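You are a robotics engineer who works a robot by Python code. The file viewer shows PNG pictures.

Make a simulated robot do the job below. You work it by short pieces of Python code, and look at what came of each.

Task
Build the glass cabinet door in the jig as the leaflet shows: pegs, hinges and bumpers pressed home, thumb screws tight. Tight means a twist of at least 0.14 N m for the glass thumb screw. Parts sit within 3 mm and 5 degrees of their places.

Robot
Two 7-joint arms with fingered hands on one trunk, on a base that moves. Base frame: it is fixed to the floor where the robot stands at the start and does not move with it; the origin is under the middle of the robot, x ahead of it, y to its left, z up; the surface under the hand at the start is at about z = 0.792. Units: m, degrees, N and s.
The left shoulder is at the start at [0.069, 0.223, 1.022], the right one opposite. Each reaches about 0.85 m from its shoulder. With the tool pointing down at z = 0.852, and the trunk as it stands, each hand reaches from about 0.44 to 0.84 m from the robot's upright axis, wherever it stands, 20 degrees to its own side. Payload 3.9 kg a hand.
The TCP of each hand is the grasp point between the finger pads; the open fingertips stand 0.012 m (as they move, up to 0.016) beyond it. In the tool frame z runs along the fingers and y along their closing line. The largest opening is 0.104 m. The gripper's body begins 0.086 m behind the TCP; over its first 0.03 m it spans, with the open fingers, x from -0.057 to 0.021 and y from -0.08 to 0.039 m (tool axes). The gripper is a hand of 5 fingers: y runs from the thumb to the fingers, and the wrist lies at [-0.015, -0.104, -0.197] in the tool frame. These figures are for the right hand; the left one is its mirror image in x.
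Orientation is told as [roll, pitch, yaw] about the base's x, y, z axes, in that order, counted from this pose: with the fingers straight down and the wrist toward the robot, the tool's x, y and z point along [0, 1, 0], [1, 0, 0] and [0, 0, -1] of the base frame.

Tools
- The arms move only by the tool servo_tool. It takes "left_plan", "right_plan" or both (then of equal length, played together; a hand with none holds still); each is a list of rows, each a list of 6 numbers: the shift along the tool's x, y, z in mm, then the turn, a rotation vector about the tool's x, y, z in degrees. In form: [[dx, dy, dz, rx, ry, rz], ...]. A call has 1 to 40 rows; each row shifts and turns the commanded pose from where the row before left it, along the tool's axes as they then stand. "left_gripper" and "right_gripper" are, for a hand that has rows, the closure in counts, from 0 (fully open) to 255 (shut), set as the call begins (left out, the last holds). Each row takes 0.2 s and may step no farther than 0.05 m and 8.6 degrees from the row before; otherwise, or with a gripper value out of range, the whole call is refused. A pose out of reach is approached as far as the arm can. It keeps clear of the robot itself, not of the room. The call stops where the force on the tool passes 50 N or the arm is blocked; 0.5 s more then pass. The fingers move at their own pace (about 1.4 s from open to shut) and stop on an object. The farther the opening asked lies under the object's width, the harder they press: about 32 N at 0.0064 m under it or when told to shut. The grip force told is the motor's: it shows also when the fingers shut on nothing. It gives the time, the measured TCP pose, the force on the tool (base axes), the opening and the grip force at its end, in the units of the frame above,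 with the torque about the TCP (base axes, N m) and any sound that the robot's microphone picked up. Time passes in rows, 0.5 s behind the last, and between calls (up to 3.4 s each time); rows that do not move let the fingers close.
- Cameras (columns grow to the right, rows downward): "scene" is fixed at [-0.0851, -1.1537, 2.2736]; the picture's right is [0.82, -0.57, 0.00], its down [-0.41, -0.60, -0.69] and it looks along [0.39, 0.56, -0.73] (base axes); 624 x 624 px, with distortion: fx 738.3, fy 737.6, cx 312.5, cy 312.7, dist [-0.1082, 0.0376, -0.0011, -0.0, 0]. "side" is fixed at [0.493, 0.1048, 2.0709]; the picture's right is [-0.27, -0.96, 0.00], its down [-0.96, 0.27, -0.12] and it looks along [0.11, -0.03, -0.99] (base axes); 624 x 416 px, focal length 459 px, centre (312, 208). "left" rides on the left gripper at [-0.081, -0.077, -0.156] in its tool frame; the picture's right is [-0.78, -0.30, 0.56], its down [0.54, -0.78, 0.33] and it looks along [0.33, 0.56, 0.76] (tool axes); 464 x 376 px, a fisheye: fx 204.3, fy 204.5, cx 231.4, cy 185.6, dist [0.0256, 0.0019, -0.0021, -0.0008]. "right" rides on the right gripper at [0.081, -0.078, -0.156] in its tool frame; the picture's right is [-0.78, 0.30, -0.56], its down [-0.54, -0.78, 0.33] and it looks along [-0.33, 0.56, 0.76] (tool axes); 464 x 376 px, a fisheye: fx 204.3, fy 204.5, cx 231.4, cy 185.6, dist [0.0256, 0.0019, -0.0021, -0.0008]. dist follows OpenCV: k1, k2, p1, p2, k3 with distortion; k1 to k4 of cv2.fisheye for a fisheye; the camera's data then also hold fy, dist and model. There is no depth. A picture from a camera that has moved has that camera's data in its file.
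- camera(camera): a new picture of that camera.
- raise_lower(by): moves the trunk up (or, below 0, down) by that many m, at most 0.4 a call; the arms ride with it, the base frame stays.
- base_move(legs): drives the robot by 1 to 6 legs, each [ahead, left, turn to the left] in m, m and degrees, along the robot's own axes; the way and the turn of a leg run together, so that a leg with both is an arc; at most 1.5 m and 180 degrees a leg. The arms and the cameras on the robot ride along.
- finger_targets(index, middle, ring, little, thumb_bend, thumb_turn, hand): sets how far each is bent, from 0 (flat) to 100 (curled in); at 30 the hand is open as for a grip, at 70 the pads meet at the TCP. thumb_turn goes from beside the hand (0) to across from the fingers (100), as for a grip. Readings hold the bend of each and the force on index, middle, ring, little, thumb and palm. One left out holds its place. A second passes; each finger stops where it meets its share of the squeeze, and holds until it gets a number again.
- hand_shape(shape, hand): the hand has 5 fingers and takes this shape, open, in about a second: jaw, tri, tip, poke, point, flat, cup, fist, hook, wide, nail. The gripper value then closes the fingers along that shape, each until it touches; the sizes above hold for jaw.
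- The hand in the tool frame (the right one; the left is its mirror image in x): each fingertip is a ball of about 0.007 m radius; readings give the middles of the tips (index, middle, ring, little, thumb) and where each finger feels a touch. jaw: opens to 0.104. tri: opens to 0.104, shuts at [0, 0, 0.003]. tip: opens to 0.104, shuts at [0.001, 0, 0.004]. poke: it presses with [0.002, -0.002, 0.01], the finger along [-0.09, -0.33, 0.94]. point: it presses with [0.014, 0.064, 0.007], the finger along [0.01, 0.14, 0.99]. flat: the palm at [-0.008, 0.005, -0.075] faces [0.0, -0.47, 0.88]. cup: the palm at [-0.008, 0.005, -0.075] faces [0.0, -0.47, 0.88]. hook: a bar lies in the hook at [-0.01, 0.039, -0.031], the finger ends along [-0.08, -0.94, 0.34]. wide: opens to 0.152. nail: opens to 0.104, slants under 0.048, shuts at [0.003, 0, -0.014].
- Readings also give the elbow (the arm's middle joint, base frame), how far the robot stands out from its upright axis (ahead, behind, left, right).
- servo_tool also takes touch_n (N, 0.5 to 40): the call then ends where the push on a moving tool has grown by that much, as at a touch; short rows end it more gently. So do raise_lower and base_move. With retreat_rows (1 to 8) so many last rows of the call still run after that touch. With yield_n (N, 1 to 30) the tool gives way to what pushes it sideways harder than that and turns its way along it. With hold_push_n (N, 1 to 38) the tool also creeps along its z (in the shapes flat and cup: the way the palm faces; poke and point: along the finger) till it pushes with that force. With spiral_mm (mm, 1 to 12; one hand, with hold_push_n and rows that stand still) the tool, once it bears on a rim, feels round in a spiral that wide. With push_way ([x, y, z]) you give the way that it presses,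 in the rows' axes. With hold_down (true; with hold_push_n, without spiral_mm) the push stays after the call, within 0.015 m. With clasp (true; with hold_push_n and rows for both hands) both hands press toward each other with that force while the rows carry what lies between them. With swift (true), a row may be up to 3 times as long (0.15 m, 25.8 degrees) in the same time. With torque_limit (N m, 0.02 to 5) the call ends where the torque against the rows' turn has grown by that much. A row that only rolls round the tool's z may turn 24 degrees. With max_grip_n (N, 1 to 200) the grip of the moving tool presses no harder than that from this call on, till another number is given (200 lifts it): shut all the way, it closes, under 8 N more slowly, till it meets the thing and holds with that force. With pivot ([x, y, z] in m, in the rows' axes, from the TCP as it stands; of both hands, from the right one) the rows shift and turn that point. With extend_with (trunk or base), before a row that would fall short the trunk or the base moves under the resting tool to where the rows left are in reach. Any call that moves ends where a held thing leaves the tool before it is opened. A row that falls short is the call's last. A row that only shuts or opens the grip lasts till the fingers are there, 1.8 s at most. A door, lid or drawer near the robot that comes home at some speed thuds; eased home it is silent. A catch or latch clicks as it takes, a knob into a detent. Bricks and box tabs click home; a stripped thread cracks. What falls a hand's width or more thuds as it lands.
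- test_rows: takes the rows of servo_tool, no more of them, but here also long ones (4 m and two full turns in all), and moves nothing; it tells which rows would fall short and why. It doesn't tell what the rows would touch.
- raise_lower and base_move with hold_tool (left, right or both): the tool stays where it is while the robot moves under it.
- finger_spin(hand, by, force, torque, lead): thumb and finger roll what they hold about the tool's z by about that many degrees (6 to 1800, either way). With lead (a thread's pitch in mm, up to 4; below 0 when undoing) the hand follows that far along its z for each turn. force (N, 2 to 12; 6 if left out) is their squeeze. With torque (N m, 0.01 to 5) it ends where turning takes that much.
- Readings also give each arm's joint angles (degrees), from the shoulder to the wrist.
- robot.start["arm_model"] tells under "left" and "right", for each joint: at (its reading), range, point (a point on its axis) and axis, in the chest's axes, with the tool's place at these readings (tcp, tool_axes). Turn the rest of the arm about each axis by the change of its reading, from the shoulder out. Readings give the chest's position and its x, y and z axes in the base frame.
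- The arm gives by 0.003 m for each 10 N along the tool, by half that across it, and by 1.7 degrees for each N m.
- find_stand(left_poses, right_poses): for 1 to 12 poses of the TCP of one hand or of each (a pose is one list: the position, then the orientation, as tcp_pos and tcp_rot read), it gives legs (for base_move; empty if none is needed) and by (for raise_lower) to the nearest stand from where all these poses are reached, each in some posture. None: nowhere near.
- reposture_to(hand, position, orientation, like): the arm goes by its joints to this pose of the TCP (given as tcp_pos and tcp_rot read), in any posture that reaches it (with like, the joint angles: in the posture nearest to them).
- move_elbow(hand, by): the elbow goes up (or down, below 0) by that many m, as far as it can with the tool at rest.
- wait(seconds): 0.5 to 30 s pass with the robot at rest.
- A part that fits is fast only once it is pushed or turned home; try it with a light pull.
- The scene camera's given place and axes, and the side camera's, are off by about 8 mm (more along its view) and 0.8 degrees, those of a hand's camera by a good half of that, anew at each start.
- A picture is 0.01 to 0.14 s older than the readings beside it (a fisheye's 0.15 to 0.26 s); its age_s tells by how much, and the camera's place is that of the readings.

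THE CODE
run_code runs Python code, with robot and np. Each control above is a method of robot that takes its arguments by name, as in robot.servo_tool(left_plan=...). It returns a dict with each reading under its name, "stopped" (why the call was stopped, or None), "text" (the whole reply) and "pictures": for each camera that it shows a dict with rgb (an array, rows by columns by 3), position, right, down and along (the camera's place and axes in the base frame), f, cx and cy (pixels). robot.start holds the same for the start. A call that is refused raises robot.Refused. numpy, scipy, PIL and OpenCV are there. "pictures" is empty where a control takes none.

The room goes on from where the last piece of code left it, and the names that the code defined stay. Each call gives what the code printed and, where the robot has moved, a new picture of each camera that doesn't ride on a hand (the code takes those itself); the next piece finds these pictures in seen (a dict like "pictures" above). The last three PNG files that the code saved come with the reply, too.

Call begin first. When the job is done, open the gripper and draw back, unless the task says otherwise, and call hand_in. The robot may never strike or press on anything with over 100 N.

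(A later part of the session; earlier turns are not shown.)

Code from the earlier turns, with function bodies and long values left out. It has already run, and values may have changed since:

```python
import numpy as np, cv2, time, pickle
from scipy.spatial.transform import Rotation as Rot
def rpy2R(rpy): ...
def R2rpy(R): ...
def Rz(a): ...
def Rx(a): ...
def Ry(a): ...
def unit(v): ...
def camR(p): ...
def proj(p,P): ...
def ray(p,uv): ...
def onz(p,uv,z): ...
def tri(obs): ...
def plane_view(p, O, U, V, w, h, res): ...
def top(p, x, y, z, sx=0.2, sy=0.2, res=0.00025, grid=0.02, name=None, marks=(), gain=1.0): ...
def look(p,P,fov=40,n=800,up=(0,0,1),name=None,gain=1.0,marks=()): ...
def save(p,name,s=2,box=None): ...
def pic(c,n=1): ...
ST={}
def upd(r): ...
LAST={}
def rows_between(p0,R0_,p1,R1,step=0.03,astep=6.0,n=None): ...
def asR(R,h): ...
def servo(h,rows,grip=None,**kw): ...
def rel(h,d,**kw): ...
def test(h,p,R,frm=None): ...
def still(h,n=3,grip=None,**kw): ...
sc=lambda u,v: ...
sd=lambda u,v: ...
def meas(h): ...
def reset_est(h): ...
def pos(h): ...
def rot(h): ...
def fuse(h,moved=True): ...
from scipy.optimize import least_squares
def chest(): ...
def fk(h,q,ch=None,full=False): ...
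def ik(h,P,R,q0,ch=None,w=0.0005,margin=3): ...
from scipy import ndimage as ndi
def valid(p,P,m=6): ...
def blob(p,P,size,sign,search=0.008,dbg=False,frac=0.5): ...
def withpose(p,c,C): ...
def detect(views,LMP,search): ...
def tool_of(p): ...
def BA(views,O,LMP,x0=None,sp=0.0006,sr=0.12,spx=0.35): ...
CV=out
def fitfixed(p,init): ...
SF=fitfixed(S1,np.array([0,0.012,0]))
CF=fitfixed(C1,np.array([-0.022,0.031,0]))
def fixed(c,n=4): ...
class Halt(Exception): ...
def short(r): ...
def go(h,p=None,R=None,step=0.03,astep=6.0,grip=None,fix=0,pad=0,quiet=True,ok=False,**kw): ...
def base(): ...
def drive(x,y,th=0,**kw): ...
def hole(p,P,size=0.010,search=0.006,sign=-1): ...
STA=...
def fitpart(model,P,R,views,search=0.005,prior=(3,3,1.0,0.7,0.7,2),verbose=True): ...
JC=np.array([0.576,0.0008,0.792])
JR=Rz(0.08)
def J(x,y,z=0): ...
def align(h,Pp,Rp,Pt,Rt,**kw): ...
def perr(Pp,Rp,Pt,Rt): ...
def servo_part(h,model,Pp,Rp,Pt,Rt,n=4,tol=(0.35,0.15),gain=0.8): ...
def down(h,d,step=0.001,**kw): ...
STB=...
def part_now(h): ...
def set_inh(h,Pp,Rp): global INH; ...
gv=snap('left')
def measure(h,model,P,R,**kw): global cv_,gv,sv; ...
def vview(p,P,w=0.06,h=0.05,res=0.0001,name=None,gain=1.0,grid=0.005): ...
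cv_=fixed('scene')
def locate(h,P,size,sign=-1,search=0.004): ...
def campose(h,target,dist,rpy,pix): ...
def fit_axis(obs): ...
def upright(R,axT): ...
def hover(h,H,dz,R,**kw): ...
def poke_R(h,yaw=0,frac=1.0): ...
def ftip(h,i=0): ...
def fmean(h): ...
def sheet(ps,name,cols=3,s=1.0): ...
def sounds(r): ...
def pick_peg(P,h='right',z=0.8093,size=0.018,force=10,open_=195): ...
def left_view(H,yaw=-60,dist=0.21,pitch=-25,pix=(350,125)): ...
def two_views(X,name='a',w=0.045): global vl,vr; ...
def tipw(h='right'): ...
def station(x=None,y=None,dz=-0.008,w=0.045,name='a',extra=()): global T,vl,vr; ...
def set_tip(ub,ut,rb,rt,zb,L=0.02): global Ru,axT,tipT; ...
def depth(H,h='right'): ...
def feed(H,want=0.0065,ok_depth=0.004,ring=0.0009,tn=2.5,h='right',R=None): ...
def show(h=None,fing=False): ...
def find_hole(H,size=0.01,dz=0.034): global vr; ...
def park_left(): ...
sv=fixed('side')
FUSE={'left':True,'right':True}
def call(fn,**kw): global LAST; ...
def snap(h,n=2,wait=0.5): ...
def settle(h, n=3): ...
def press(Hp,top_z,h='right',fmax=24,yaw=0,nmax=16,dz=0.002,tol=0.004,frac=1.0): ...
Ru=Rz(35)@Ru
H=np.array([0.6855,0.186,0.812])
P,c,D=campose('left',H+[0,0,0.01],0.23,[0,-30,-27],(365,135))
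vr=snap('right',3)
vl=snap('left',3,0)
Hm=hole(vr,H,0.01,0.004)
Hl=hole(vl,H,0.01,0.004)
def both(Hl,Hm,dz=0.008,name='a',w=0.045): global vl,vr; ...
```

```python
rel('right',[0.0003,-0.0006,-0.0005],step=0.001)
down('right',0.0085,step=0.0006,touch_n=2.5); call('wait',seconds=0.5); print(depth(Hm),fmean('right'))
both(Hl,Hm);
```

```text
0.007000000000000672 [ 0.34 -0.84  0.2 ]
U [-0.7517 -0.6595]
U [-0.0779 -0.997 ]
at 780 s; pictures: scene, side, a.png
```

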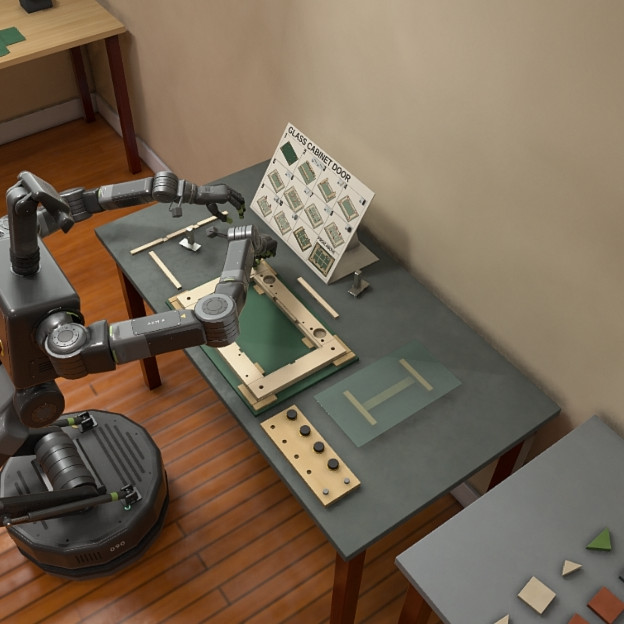

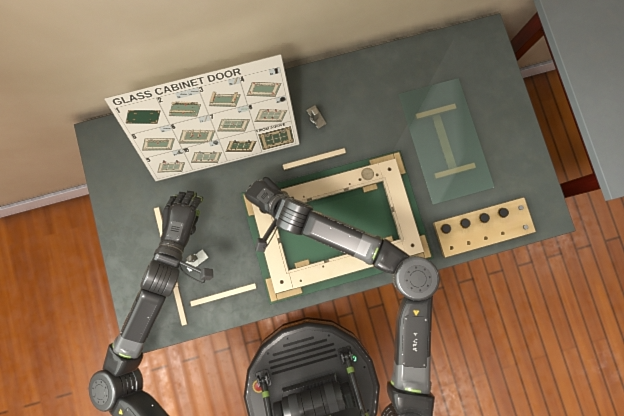

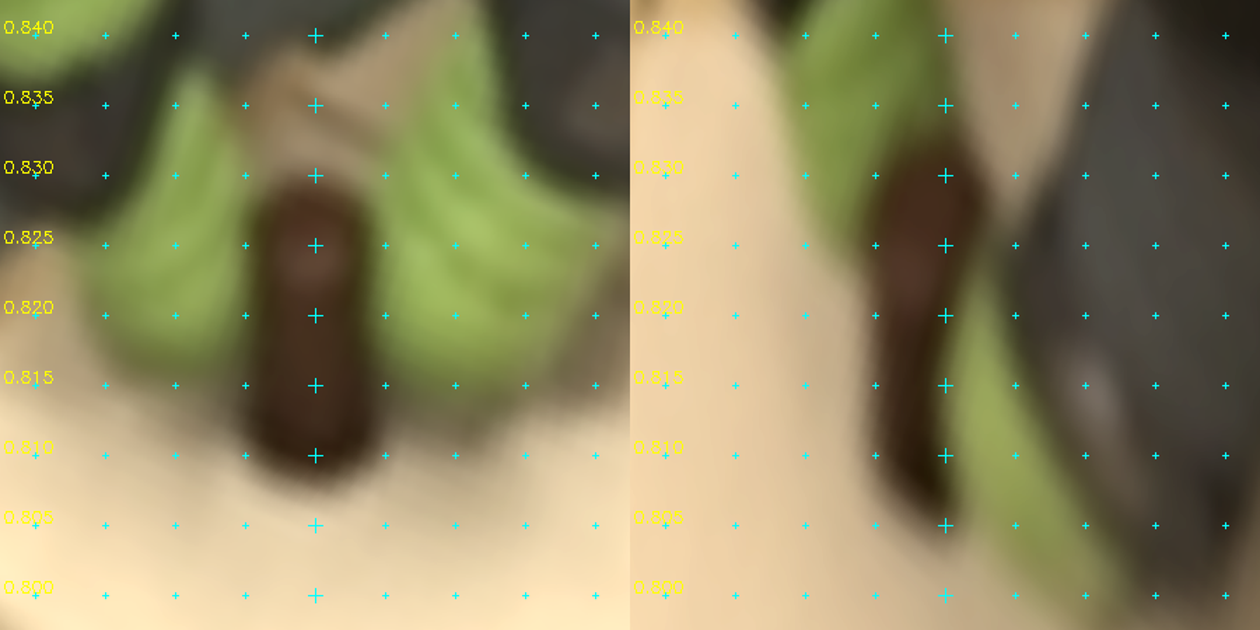

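```python
FUSE['right']=True
still('right',2,grip=205); rel('right',[0,0,0.04],step=0.008)
press([0.6857,0.1861,0.812],0.822,yaw=25)
vr=snap('right',3); vl=snap('left',3,0)
go('right',[0.48,-0.05,1.03],[0,0,0])
sheet([look(vr,Hm,14,400)['rgb'],look(vl,Hm,12,400)['rgb']],'a',2)
go('left',[0.62,0.45,0.93],[0,-10,-60])
go('left',[0.60,0.44,0.885],[0,-10,-80],grip=170); vl=snap('left',4)
im=plane_view(vl,[0.60,0.464+0.014,0.788],[1,0,0],[0,0,-1],1400,200,0.00025)
top(vl,0.59,0.46,0.788,0.36,0.1,0.0003,0.02,'b'); save(vl,'c')
```

```text
tip over [0.6855 0.1858 0.8354] [0.0031 0.0001 0.0037]
first touch, top z 0.8205 [0.5 0.8 1.1] True
[(2.7, 0.8263), (5.3, 0.827), (7.2, 0.8277), (8.8, 0.8252), (11.2, 0.8235), (12.8, 0.823), (14.0, 0.8235), (13.3, 0.8191), 'snap', (13.5, 0.818), (15.6, 0.8165), (19.8, 0.8175), (21.7, 0.8175), (24.2, 0.8174)] [0.6884 0.1878 0.8174] [[0.001, 0.0014, 0.0067], None, None, None, None]
at 821 s; pictures: scene, side, a.png, b.png, c.png
```

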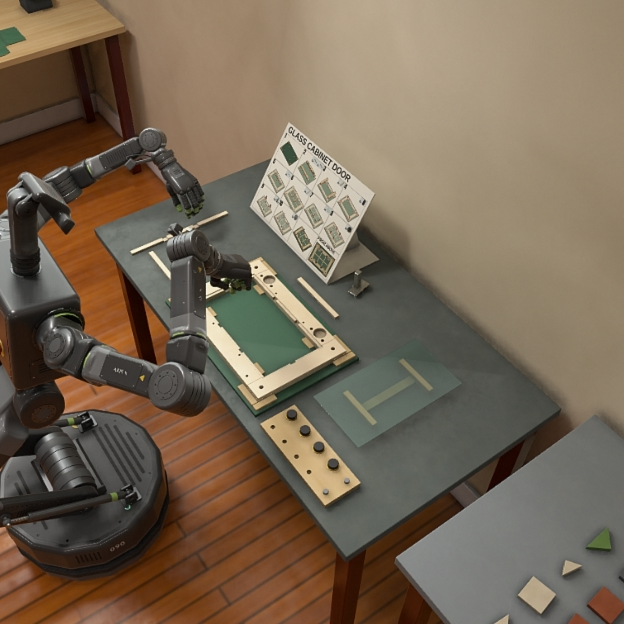

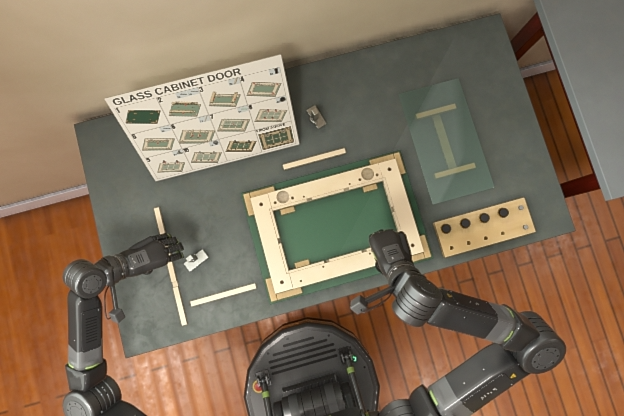

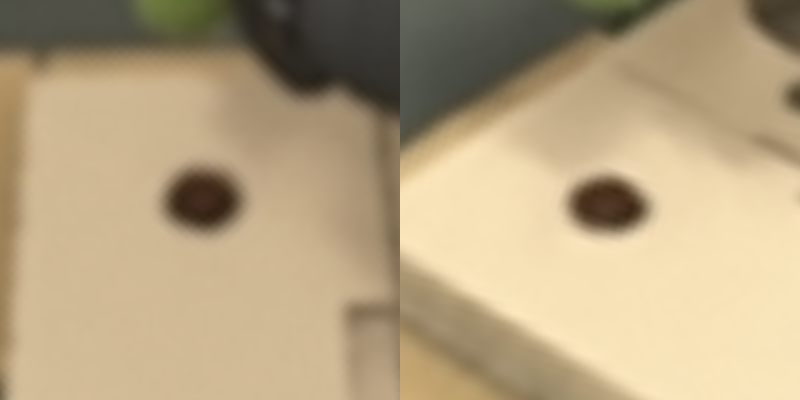

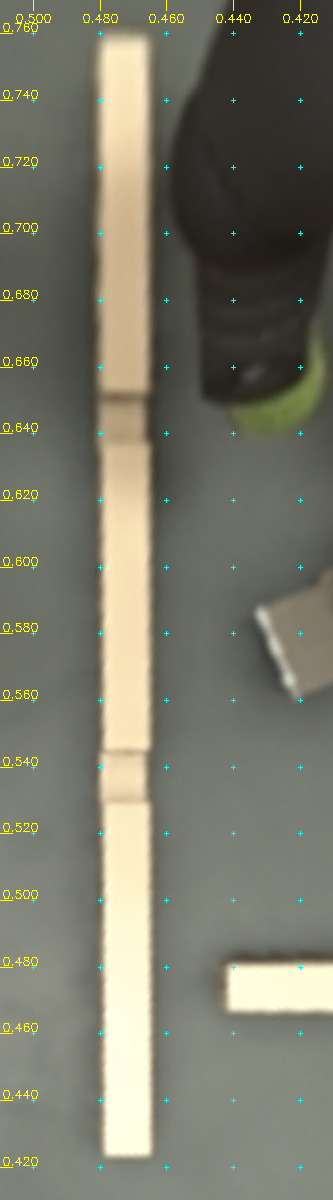

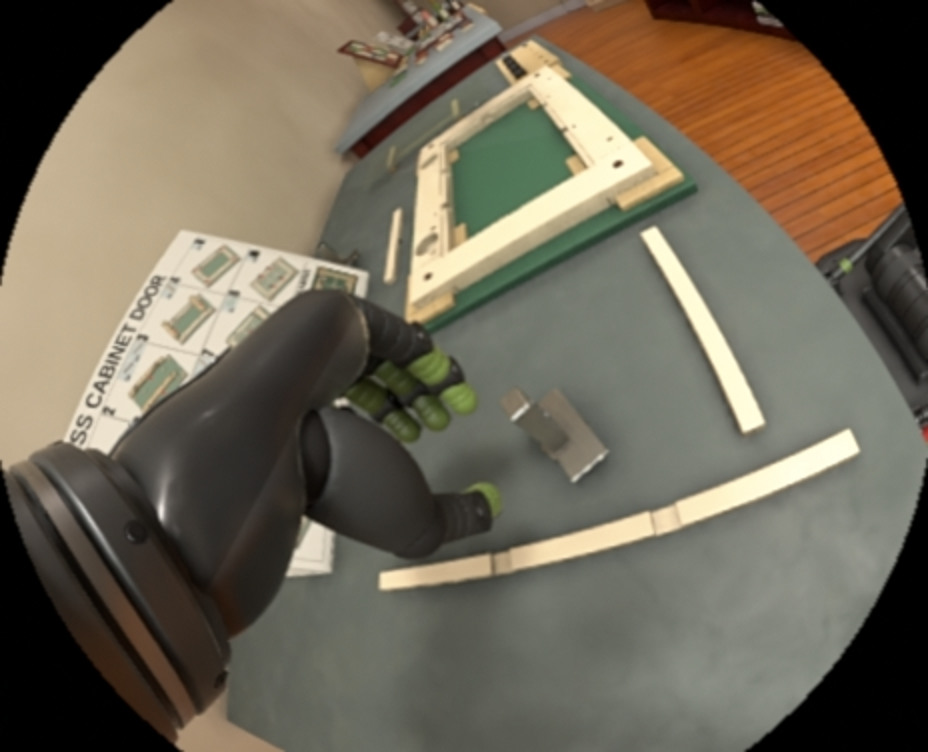

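```python
def prof(v,X,n,half=0.004,res=0.0001,t=None,tw=0.002):
    s=np.arange(-half,half+1e-9,res); out=0
    offs=[0] if t is None else np.linspace(-tw,tw,5)
    for o in offs:
        q=proj(v,X+s[:,None]*n+(0 if t is None else o*t)).astype(np.float32)
        out=out+cv2.remap(v['rgb'].astype(np.float32),q[:,0][None],q[:,1][None],cv2.INTER_CUBIC)[0]
    return s,out/len(offs)
def edge_obs(v,X,n,t,half=0.004,minI=110,ming=8):
    if not valid(v,X,8): return None
    s,c=prof(v,X,n,half+0.001,t=t); I=c[:,0]
    g=-ndi.gaussian_filter1d(I,3,order=1)*10
    g[np.abs(s)>half]=0
    i=np.argmax(g)
    if g[i]<ming or abs(s[i])>half-0.0002 or I[max(i-12,0)]<minI or c[max(i-12,0),0]<c[max(i-12,0),1]: return None
    return proj(v,X+s[i]*n)[0]
def rect_edges(L,W,z,nl=14,ends=True,skip=(),span=None):
    E=[]
    for x in (np.linspace(-L/2+0.008,L/2-0.008,nl) if span is None else span):
        if any(abs(x-s)<0.011 for s in skip): continue
        for sg in (1,-1): E.append(([x,sg*W/2,z],[0,sg,0],[1,0,0]))
    if ends:
        for sg in (1,-1):
            for y in (-W/5,0,W/5): E.append(([sg*L/2,y,z],[sg,0,0],[0,1,0]))
    return [tuple(np.array(a,float) for a in e) for e in E]
def fit_edges(E,P,R,views,prior=(3,3,2,0.2,1,2),half=0.004,verbose=True,grow=True,minI=110):
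    P=np.array(P,float); x=np.zeros(7); pr=np.r_[prior,0.5]
    def mk(x): return P+x[:3]/1000,R@Rot.from_rotvec(np.radians(x[3:6])).as_matrix()
    for it in range(2):
        p_,R_=mk(x); ob=[]
        for vi,v in enumerate(views):
            for j,(m,n,t) in enumerate(E):
                u=edge_obs(v,p_+R_@m,R_@n,R_@t,half if it==0 else (0.002 if v.get('model')=='fisheye' else 0.003),minI,8 if v.get('model')=='fisheye' else 5)
                if u is not None: ob.append((vi,j,u))
        def f(x):
            p_,R_=mk(x); r=[]
            for vi,v in enumerate(views):
                o=[k for k in ob if k[0]==vi]
                if not o: continue
                M=np.array([E[j][0]+E[j][1]*x[6]/1000 for _,j,_ in o]); Tt=np.array([E[j][2] for _,j,_ in o]); U=np.array([u for _,_,u in o])
                a=proj(v,p_+M@R_.T); b=proj(v,p_+(M+Tt*0.001)@R_.T); d=b-a; d/=np.linalg.norm(d,axis=1)[:,None]
                r.append(((U-a)[:,0]*d[:,1]-(U-a)[:,1]*d[:,0])/(0.6 if v.get('model')=='fisheye' else 0.35))
            return np.r_[np.concatenate(r) if r else [],x/pr]
        s=least_squares(f,x,loss='soft_l1'); s=least_squares(f,s.x,loss='cauchy',f_scale=1.5); x=s.x
    p_,R_=mk(x)
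    if verbose: print('edges',p_,Rot.from_matrix(R_).as_euler('xyz',degrees=True).round(2),'grow',x[6].round(2),'n',[sum(1 for k in ob if k[0]==i) for i in range(len(views))],'med',np.median(np.abs(s.fun[:-7])).round(2))
    return p_,R_
LB=rect_edges(0.334,0.014,0,skip=(-0.0535,0.0535)); SB=rect_edges(0.184,0.014,0,nl=10)
PL,RL=fit_edges(LB,[0.5915,0.472,0.789],np.eye(3),[vl]+CV[:9],prior=(3,3,3,0.1,0.1,2))
fit_edges(LB,PL,RL,[vl],prior=(3,3,0.1,0.1,0.1,2)); fit_edges(LB,PL,RL,[SF,CF],prior=(3,3,3,0.1,0.1,2))
PS1,RS1=fit_edges(SB,[0.476,0.35,0.789],Rz(90),[vl]+CV[:12]+[SF],prior=(3,3,3,0.1,0.1,2))
PS2,RS2=fit_edges(SB,[0.774,0.01,0.789],Rz(90),CV[9:19]+[SF],prior=(3,3,3,0.1,0.1,2))
sheet([top(CV[7],0.476,0.35,PS1[2],0.05,0.22,0.00018,0.01),top(CV[14],0.774,0.01,PS2[2],0.05,0.22,0.00018,0.01),top(CV[15],0.774,0.01,PS2[2],0.05,0.22,0.00018,0.01,gain=1.3)],'a',1)
```

```text
edges [0.5914 0.4723 0.7897] [ 0.   -0.05  0.22] grow 0.09 n [30, 19, 25, 20, 23, 16, 23, 29, 30, 12] med 0.25
edges [0.5908 0.4727 0.7896] [ 0.   -0.05  0.22] grow 0.05 n [30] med 0.12
edges [0.5917 0.4726 0.7892] [ 0.01 -0.05  0.2 ] grow 0.13 n [25, 27] med 0.21
edges [0.4751 0.3505 0.7897] [ 0.01  0.02 90.11] grow -0.03 n [26, 0, 7, 26, 26, 0, 5, 17, 26, 26, 26, 9, 0, 26] med 0.35
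edges [0.7766 0.0094 0.7889] [-0.02  0.07 90.09] grow 0.2 n [26, 17, 1, 18, 26, 26, 26, 25, 26, 26, 26] med 0.29
at 821 s; pictures: a.png
```

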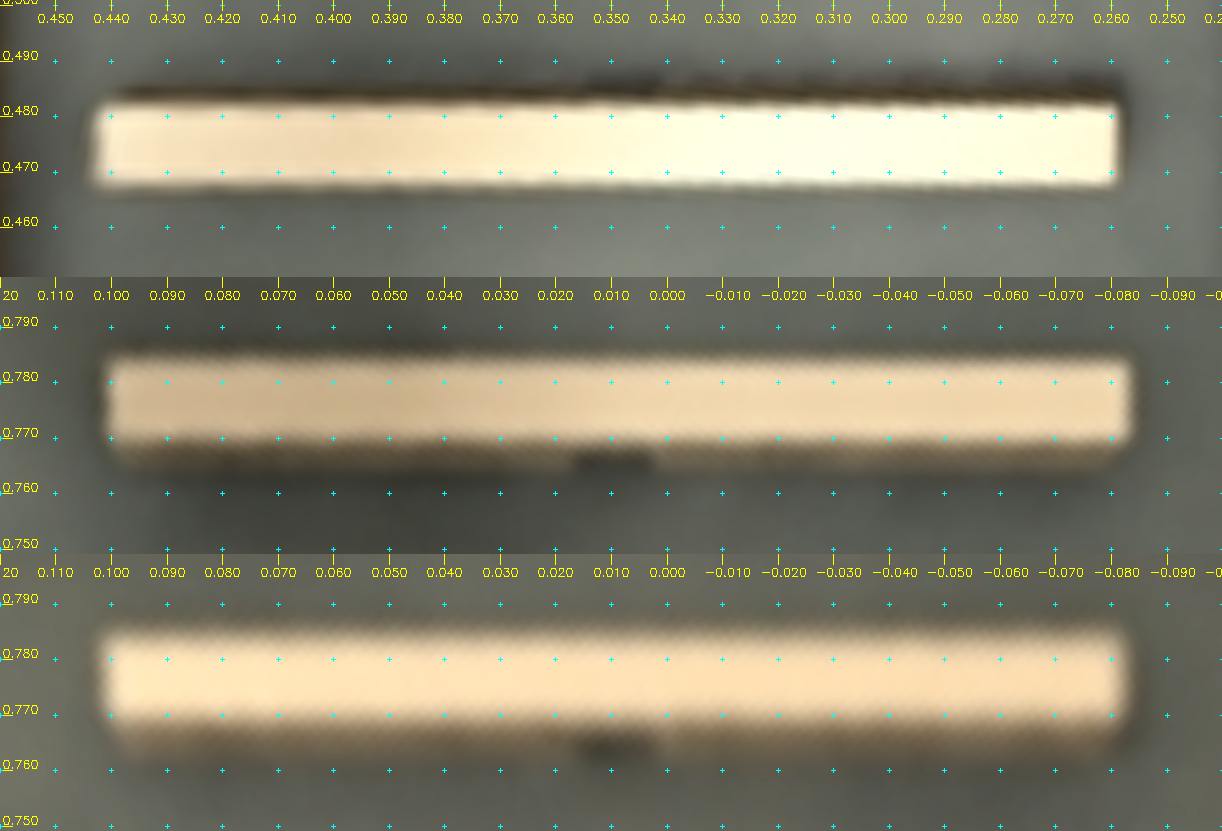

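```python
def pick_bar(h,Pc,yaw,open_=185,force=12,dx=0.0):
    if ST[h+'_shape']!='tri': call('hand_shape',shape='tri',hand=h)
    R=rpy2R([0,-3,yaw]); P=np.array([Pc[0],Pc[1],0.792])+R@np.array([dx,0,0])
    go(h,P+[0,0,0.09],R,grip=open_); go(h,P+[0,0,0.03],R,step=0.012,touch_n=3); go(h,P+[0,0,0.005],R,step=0.005,touch_n=3)
    r=go(h,P-[0,0,0.003],R,step=0.0007,touch_n=1.5,ok=True); 
    if r['stopped']: rel(h,[0,0,0.0008])
    still(h,4,grip=255,max_grip_n=force); show(h,True)
    rel(h,[0,0,0.02],step=0.004); call('wait',seconds=0.5); show(h,True)
def mbar(h,E,P,R,**kw):
    global gv,sv,cv_
    gv=snap(h); sv=fixed('side',3); cv_=fixed('scene',3)
    kw.setdefault('prior',(3,3,1.5,0.3,1.5,2))
    return fit_edges(E,P,R,[gv,sv,cv_],**kw)
drive(0.02,0.20)
rel('left',[0,0,0.02])
pick_bar('left',PL,-89.8)
Pp,Rp=mbar('left',LB,PL+[0,0,0.02],RL,half=0.006); set_inh('left',Pp,Rp); save(gv,'a')
```

```text
base [0.0202 0.197  0.1   ] [0.0546, 0.1953, 1.0277] None
left p=[0.5891, 0.4737, 0.7945] r=[-0.2, -2.7, -89.9] F=[-0.3, -0.5, 1.8] T=[0.06, 0.01, -0.01] w=0.0254 g=0.0
   STOPPED: stopped in row 9 (left hand): the force on the tool changed by as much as was asked; the commanded pose now li
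left p=[0.5895, 0.4736, 0.7944] r=[-0.2, -2.9, -89.9] F=[-0.5, 0.7, 0.8] T=[0.02, 0.01, -0.02] w=0.0074 g=12.1
   ff=[7.2, 5.6, 0.0, 0.1, 12.8, 0.0] tips=[[-0.0081, 0.0094, 0.0038], [0.0087, 0.0093, 0.0041], [0.025, -0.0066, -0.0624], [0.0355, -0.0066, -0.0677], [-0.0004, -0.0133, 0.0029]] touch=[[-0.0086, 0.005, 0.0049], [0.0094, 0.0046, 0.0043], None, None, [0.0001, -0.0093, 0.0035]]
left p=[0.5911, 0.4744, 0.8143] r=[-0.2, -2.9, -89.9] F=[-0.1, 0.7, 0.5] T=[0.01, 0.01, 0.0] w=0.0073 g=11.7
   ff=[6.9, 5.3, 0.1, 0.0, 12.1, 0.0] tips=[[-0.0081, 0.0094, 0.0038], [0.0087, 0.0093, 0.0041], [0.0249, -0.0055, -0.0654], [0.0369, -0.0052, -0.07], [-0.0004, -0.0133, 0.0029]] touch=[[-0.009, 0.0052, 0.0049], [0.0086, 0.0048, 0.005], None, None, [0.0007, -0.0084, 0.0048]]
edges [0.5924 0.4748 0.8104] [ 0.03  0.76 -0.93] grow -0.03 n [20, 24, 28] med 0.4
at 836 s; pictures: scene, side, a.png
```

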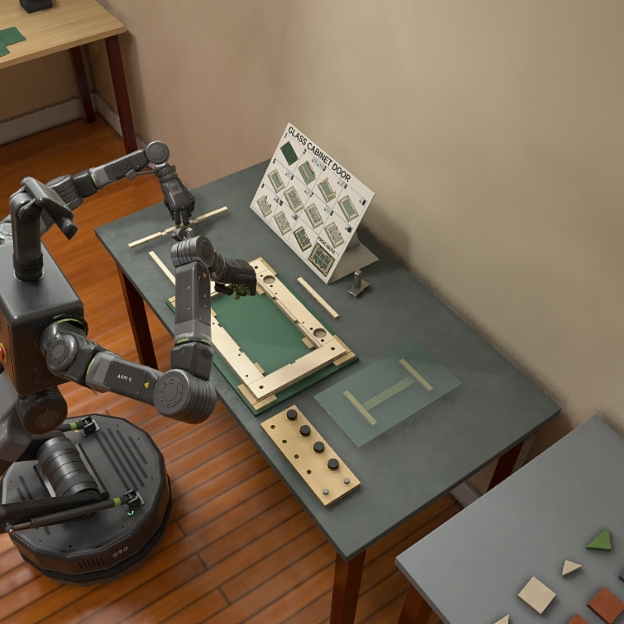

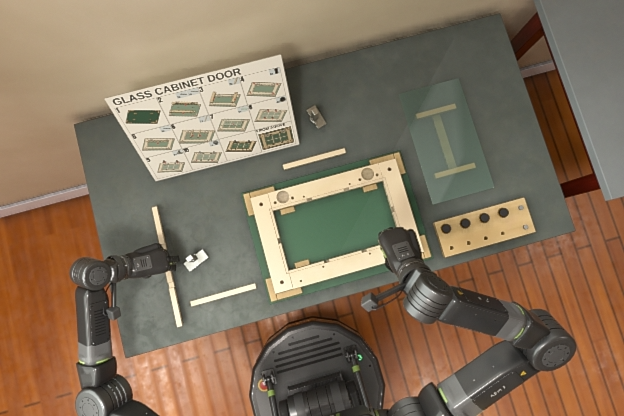

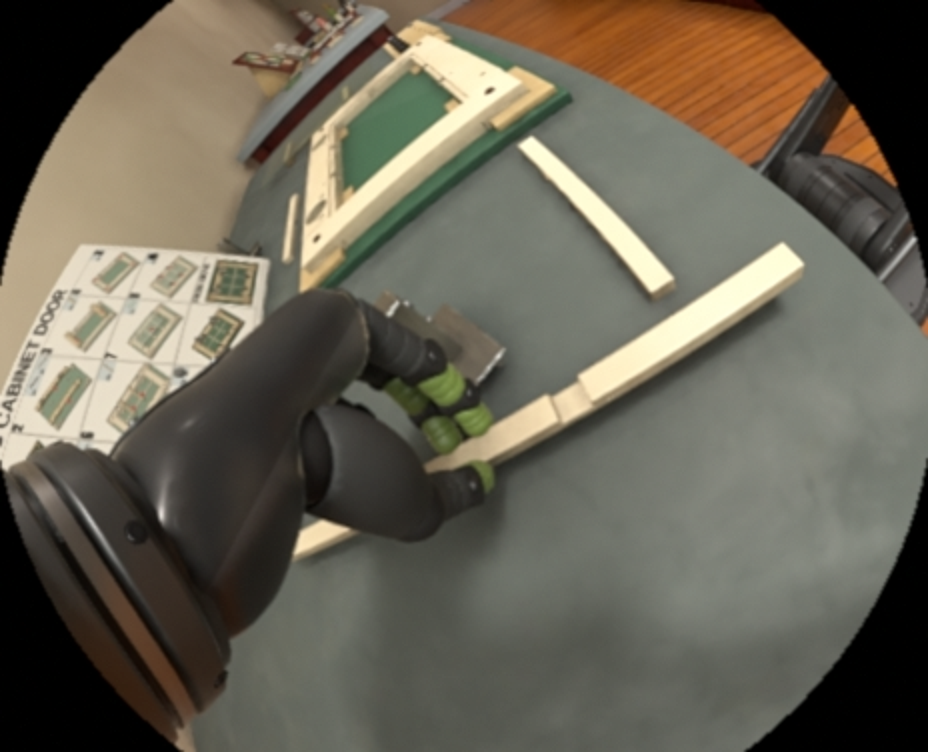

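```python
rel('left',[0,0,0.075],step=0.012)
go('left',[0.58,0.40,0.89],[0,-3,0],step=0.015,astep=4)
drive(-0.02,-0.03)
FR={'p1':([0.11,0.185,0.02],0.01),'p2':([0.11,-0.185,0.02],0.01),'p3':([-0.11,0.185,0.02],0.01),'p4':([-0.11,-0.185,0.02],0.01)}
for k,(m,s) in STA.items():
    if k[0]!='e': FR['A'+k]=([m[0]+0.11,m[1],m[2]],s)
for k,(m,s) in STB.items():
    if k[0]!='e': FR['B'+k]=([m[0]-0.11,m[1],m[2]],s)
sv=fixed('side'); cv_=fixed('scene')
FP,FRot=fitpart(FR,JC,JR,[sv,cv_],prior=(3,3,0.1,0.03,0.03,1))
def Fp(x,y,z=0): return FP+FRot@np.array([x,y,z])
RB=FRot@Rz(90)
align('left',*part_now('left'),Fp(0,0,0.08),RB,step=0.02)
align('left',*part_now('left'),Fp(0,0,0.04),RB,step=0.01,touch_n=3)
Pp,Rp=mbar('left',LB,*part_now('left'),half=0.006); print(*perr(Pp,Rp,Fp(0,0,0.04),RB)); fit_edges(LB,Pp,Rp,[gv],prior=(3,3,0.3,0.1,0.3,2)); fitpart(FR,FP,FRot,[gv],prior=(3,3,1,0.2,0.2,1))
save(gv,'a')
```

```text
left p=[0.5906, 0.472, 0.8896] r=[0.1, -3.1, -90.2] F=[0.0, -0.3, 0.0] T=[0.0, -0.01, -0.01] w=0.0 g=12.1
   STOPPED: stopped in row 1 (left hand): the held thing left the tool; the commanded pose is now the measured one
Traceback (most recent call last):
  File "code87", line 3, in <module>
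    go('left',[0.58,0.40,0.89],[0,-3,0],step=0.015,astep=4)
    ~~^^^^^^^^^^^^^^^^^^^^^^^^^^^^^^^^^^^^^^^^^^^^^^^^^^^^^
  File "code21", line 12, in go
    if (r['stopped'] or short(r)) and not ok: raise Halt('halted')
                                              ^^^^^^^^^^^^^^^^^^^^
Halt: halted
at 838 s; pictures: scene, side
```

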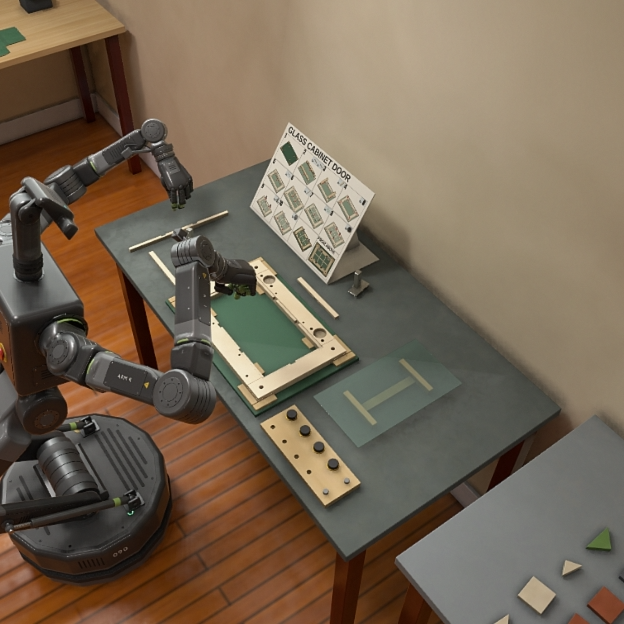

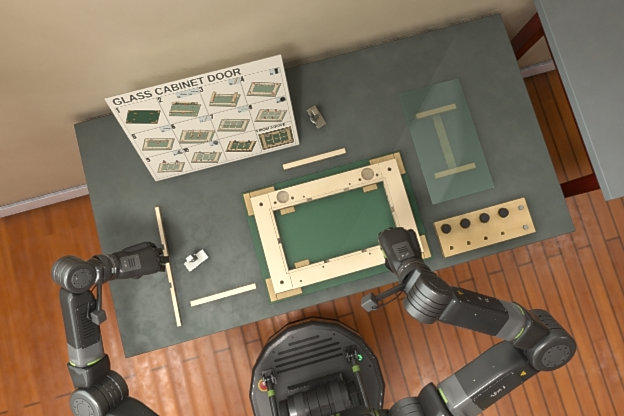

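```python
print(LAST['text'][-300:])
go('left',[0.62,0.45,0.89],[0,-3,-90],grip=185)
vl=snap('left',4); sv=fixed('side'); cv_=fixed('scene')
save(vl,'a'); sheet([top(vl,0.59,0.47,0.79,0.36,0.09,0.0004,0.02),top(sv,0.59,0.47,0.79,0.36,0.09,0.0004,0.02),top(cv_,0.59,0.47,0.79,0.36,0.09,0.0004,0.02)],'b')
```

```text
ng: [0.0202, 0.197, 0.1]
stands out: [0.634, 0.432, 0.522, 0.581]
chest position: [0.0538, 0.1983, 1.0272]
chest axes: [[0.9776, -0.0003, -0.2107], [0.0004, 1.0, 0.0002], [0.2107, -0.0002, 0.9776]]
stopped in row 1 (left hand): the held thing left the tool; the commanded pose is now the measured one
at 840 s; pictures: scene, side, a.png, b.png
```

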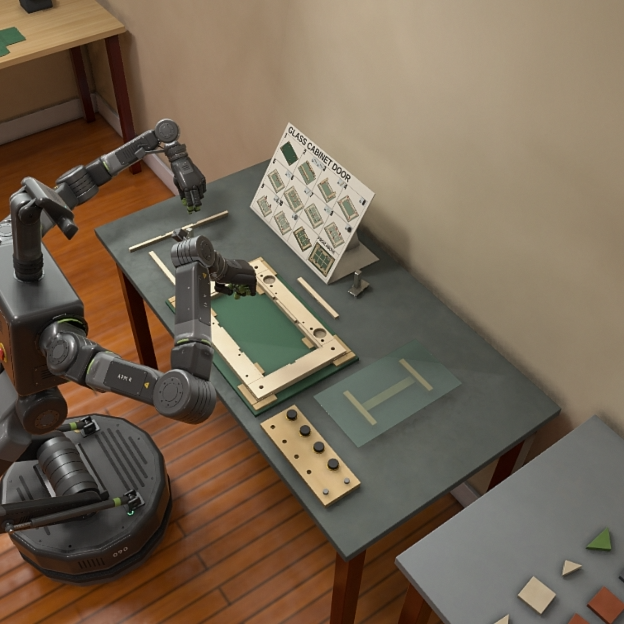

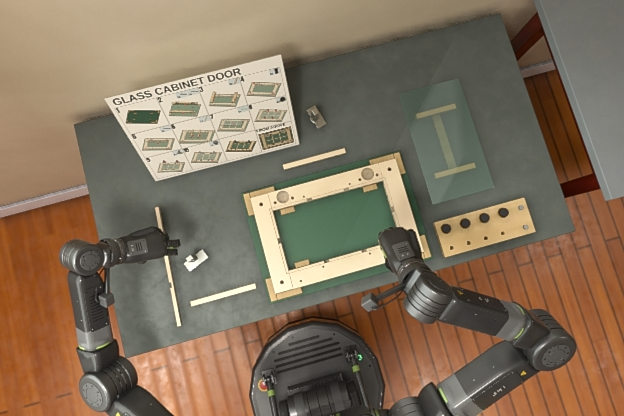

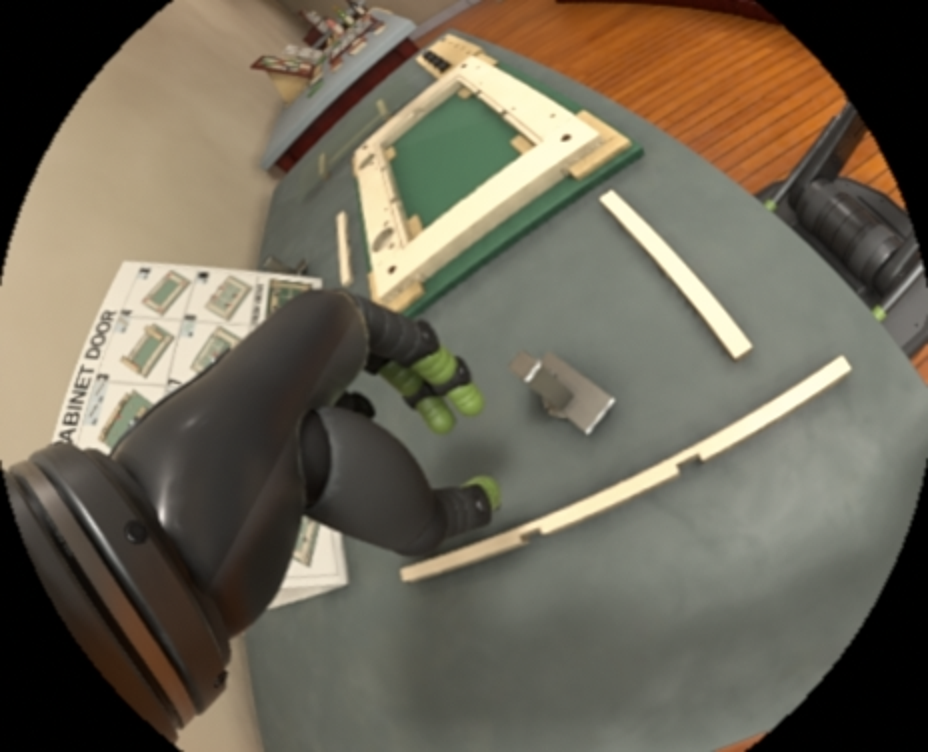

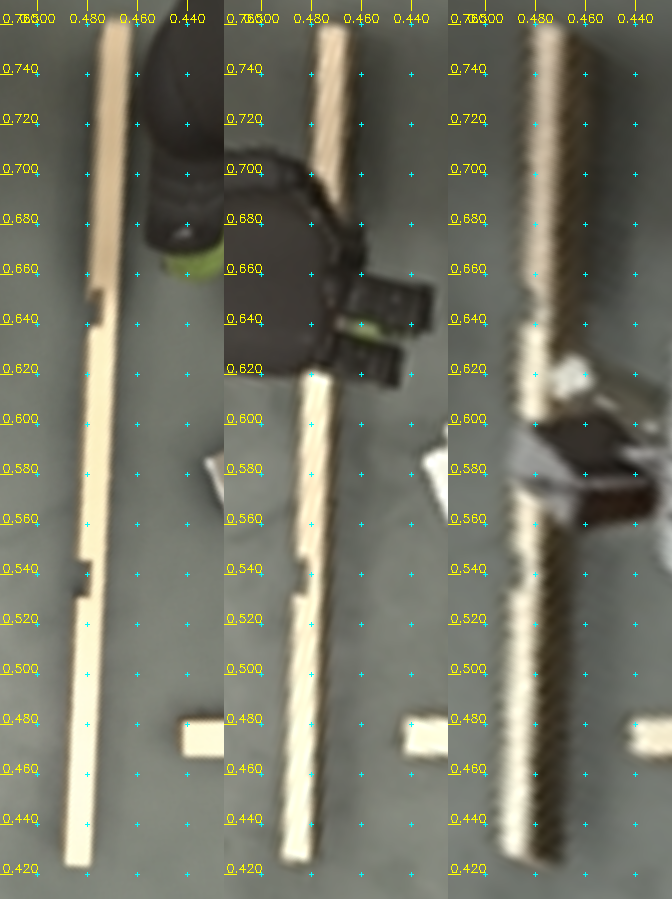

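```python
LBs=rect_edges(0.334,0.010,0,skip=(-0.0535,0.0535))
Ps,Rs=fit_edges(LBs,[0.592,0.4785,0.794],Rz(-2.6),[vl,sv,cv_],prior=(3,3,0.3,0.1,0.1,2))
call('hand_shape',shape='poke',hand='left')
Rk=poke_R('left',-90); ydir=Rs@np.array([0,1,0])
C0_=Ps-ydir*0.0025
tipc=np.array(ST['left_fingertips'][0]); print(tipc,R2rpy(Rk))
go('left',C0_+[0,0,0.05]-Rk@tipc,Rk,step=0.015,touch_n=3); settle('left',2)
go('left',C0_+[0,0,0.012]-Rk@tipc,Rk,step=0.006,touch_n=3); print(ftip('left'),C0_)
v0=snap('left')
r=servo('left',rows_between(np.zeros(3),rot('left'),[0,0,-0.009],rot('left'),0.0006),touch_n=1.5); print(ftip('left'),fmean('left'),r['stopped'])
still('left',3); print(fmean('left'))
v1=snap('left'); sheet([look(v,Ps+[-0.02,0,0],35,500)['rgb'] for v in (v0,v1)],'a',2)
```

```text
edges [0.5922 0.4771 0.794 ] [-0.   -0.01 -2.56] grow -0.03 n [30, 26, 28] med 0.36
[-0.0023  0.0036  0.0037] [ -5.4691 -19.2628 -89.0712]
[0.5933 0.476  0.805 ] [0.5921 0.4746 0.794 ]
[0.5928 0.4791 0.7996] [ 0.4 -0.7  1.7] stopped in row 10 (left hand): the force on the tool changed by as much as was asked; the commanded pose now lies on the row's line, as far along as the tool got
[ 0.16 -0.36  0.99]
at 852 s; pictures: scene, side, a.png
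```

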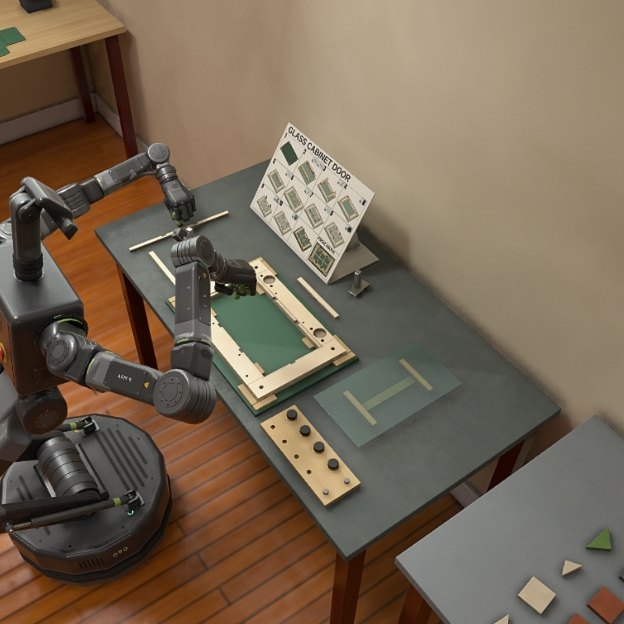

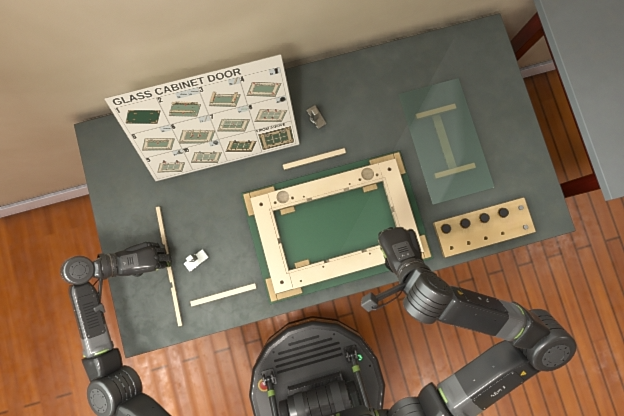

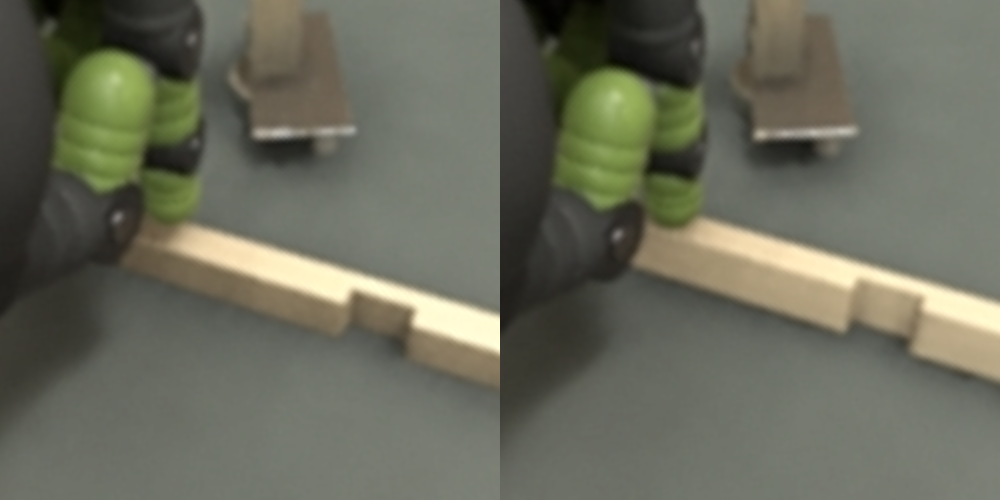

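```python
rel('left',-ydir*0.007+[0,0,-0.0005],step=0.001,touch_n=4,ok=True); v0=snap('left'); print(fmean('left'),ftip('left'))
rel('left',-ydir*0.006+[0,0,0.0],step=0.001,touch_n=4,ok=True); v1=snap('left'); print(fmean('left'),ftip('left'))
rel('left',-ydir*0.002+[0,0,0.008],step=0.001); rel('left',[0,0,0.03],step=0.006); v2=snap('left')
sheet([look(v,Ps+[-0.02,0,0],35,450)['rgb'] for v in (v0,v1,v2)],'a',3)
```

```text
[0.1  0.03 2.22] [0.5925 0.4725 0.7986]
[-0.07  0.03  0.44] [0.5918 0.4646 0.7981]
at 861 s; pictures: scene, side, a.png
```

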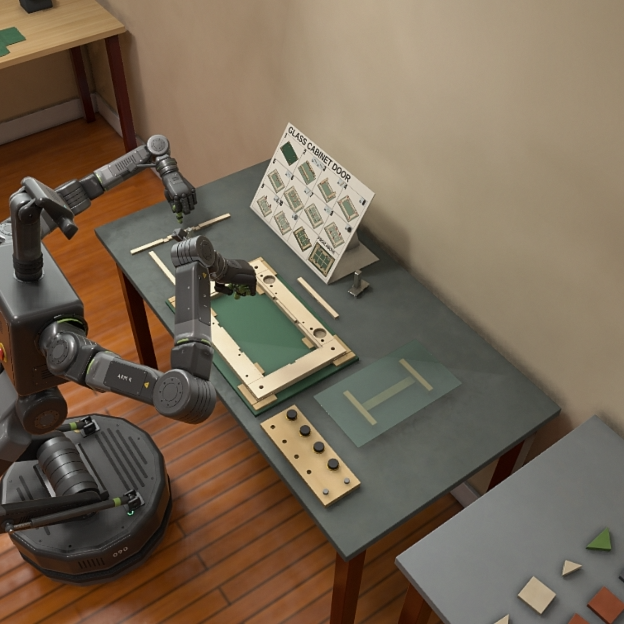

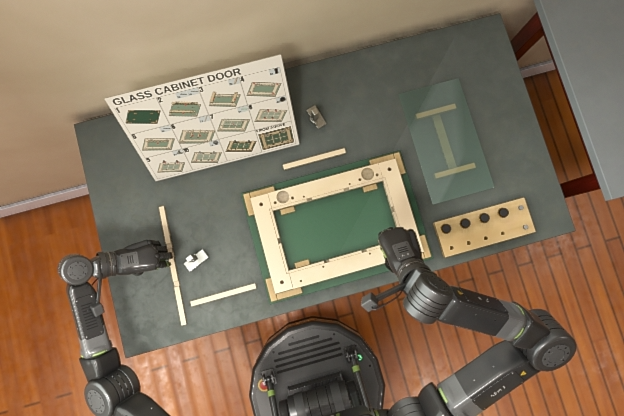

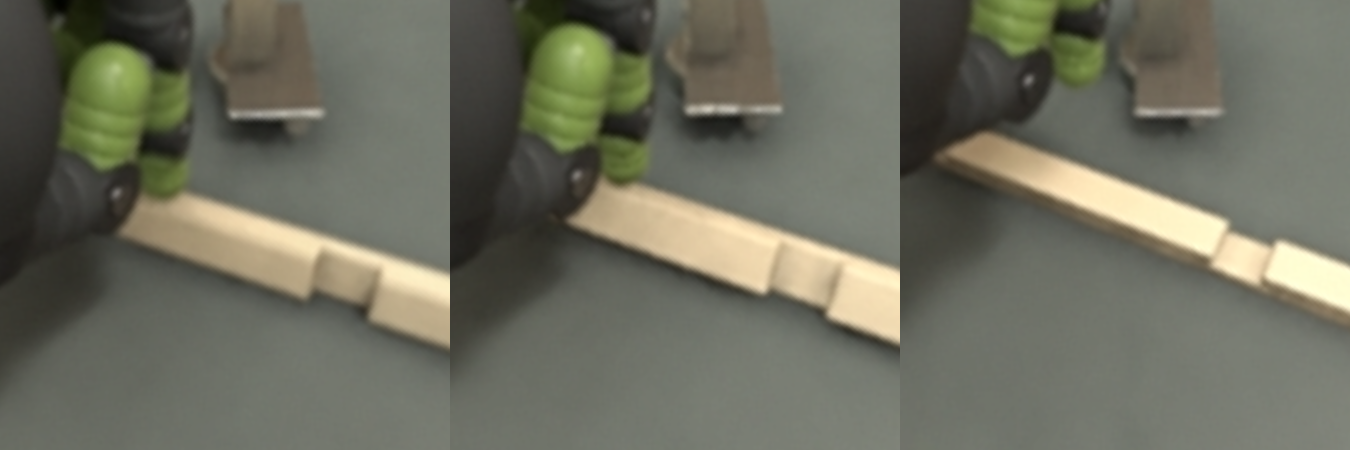

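```python
go('left',[0.55,0.45,0.98],[0,-20,-60])
ims=[]
for sh,g in (('tri',218),('nail',218),('jaw',218)):
    call('hand_shape',shape=sh,hand='right'); still('right',2,grip=g)
    b=base(); x,y=b[0]+0.55,b[1]-0.06
    go('right',[x,y,0.98],[0,0,0])
    P,c,D=campose('left',[x,y,0.975],0.13,[0,-60,-72],(350,130))
    if np.linalg.norm(pos('left')-P)>0.01:
        print(P,c,D); go('left',P+[0,0.10,0.02],[0,-60,-72]); go('left',P,[0,-60,-72],touch_n=6)
    vl=snap('left',4); T=pos('right'); print(sh,ST['right_width'],ST['right_fingertips'][0],ST['right_fingertips'][4],T)
    ims.append(vview(vl,T+[0,0,0.006],0.06,0.06,res=0.06/460,gain=1.3))
sheet(ims,'a')
```

```text
[0.6928 0.1338 0.9623] [0.5659 0.2669 0.9746] [ 0.0335 -0.9994  0.0032]
tri 0.0162 [0.0077, 0.0142, 0.0036] [-0.001, -0.0152, 0.0027] [0.5706 0.1377 0.981 ]
nail 0.0162 [0.0026, 0.0149, -0.0144] [0.0023, -0.016, -0.0148] [0.5698 0.1367 0.9805]
jaw 0.0164 [0.0061, 0.014, 0.0043] [0.0001, -0.0154, 0.0028] [0.5699 0.1368 0.9803]
at 886 s; pictures: scene, side, a.png
```

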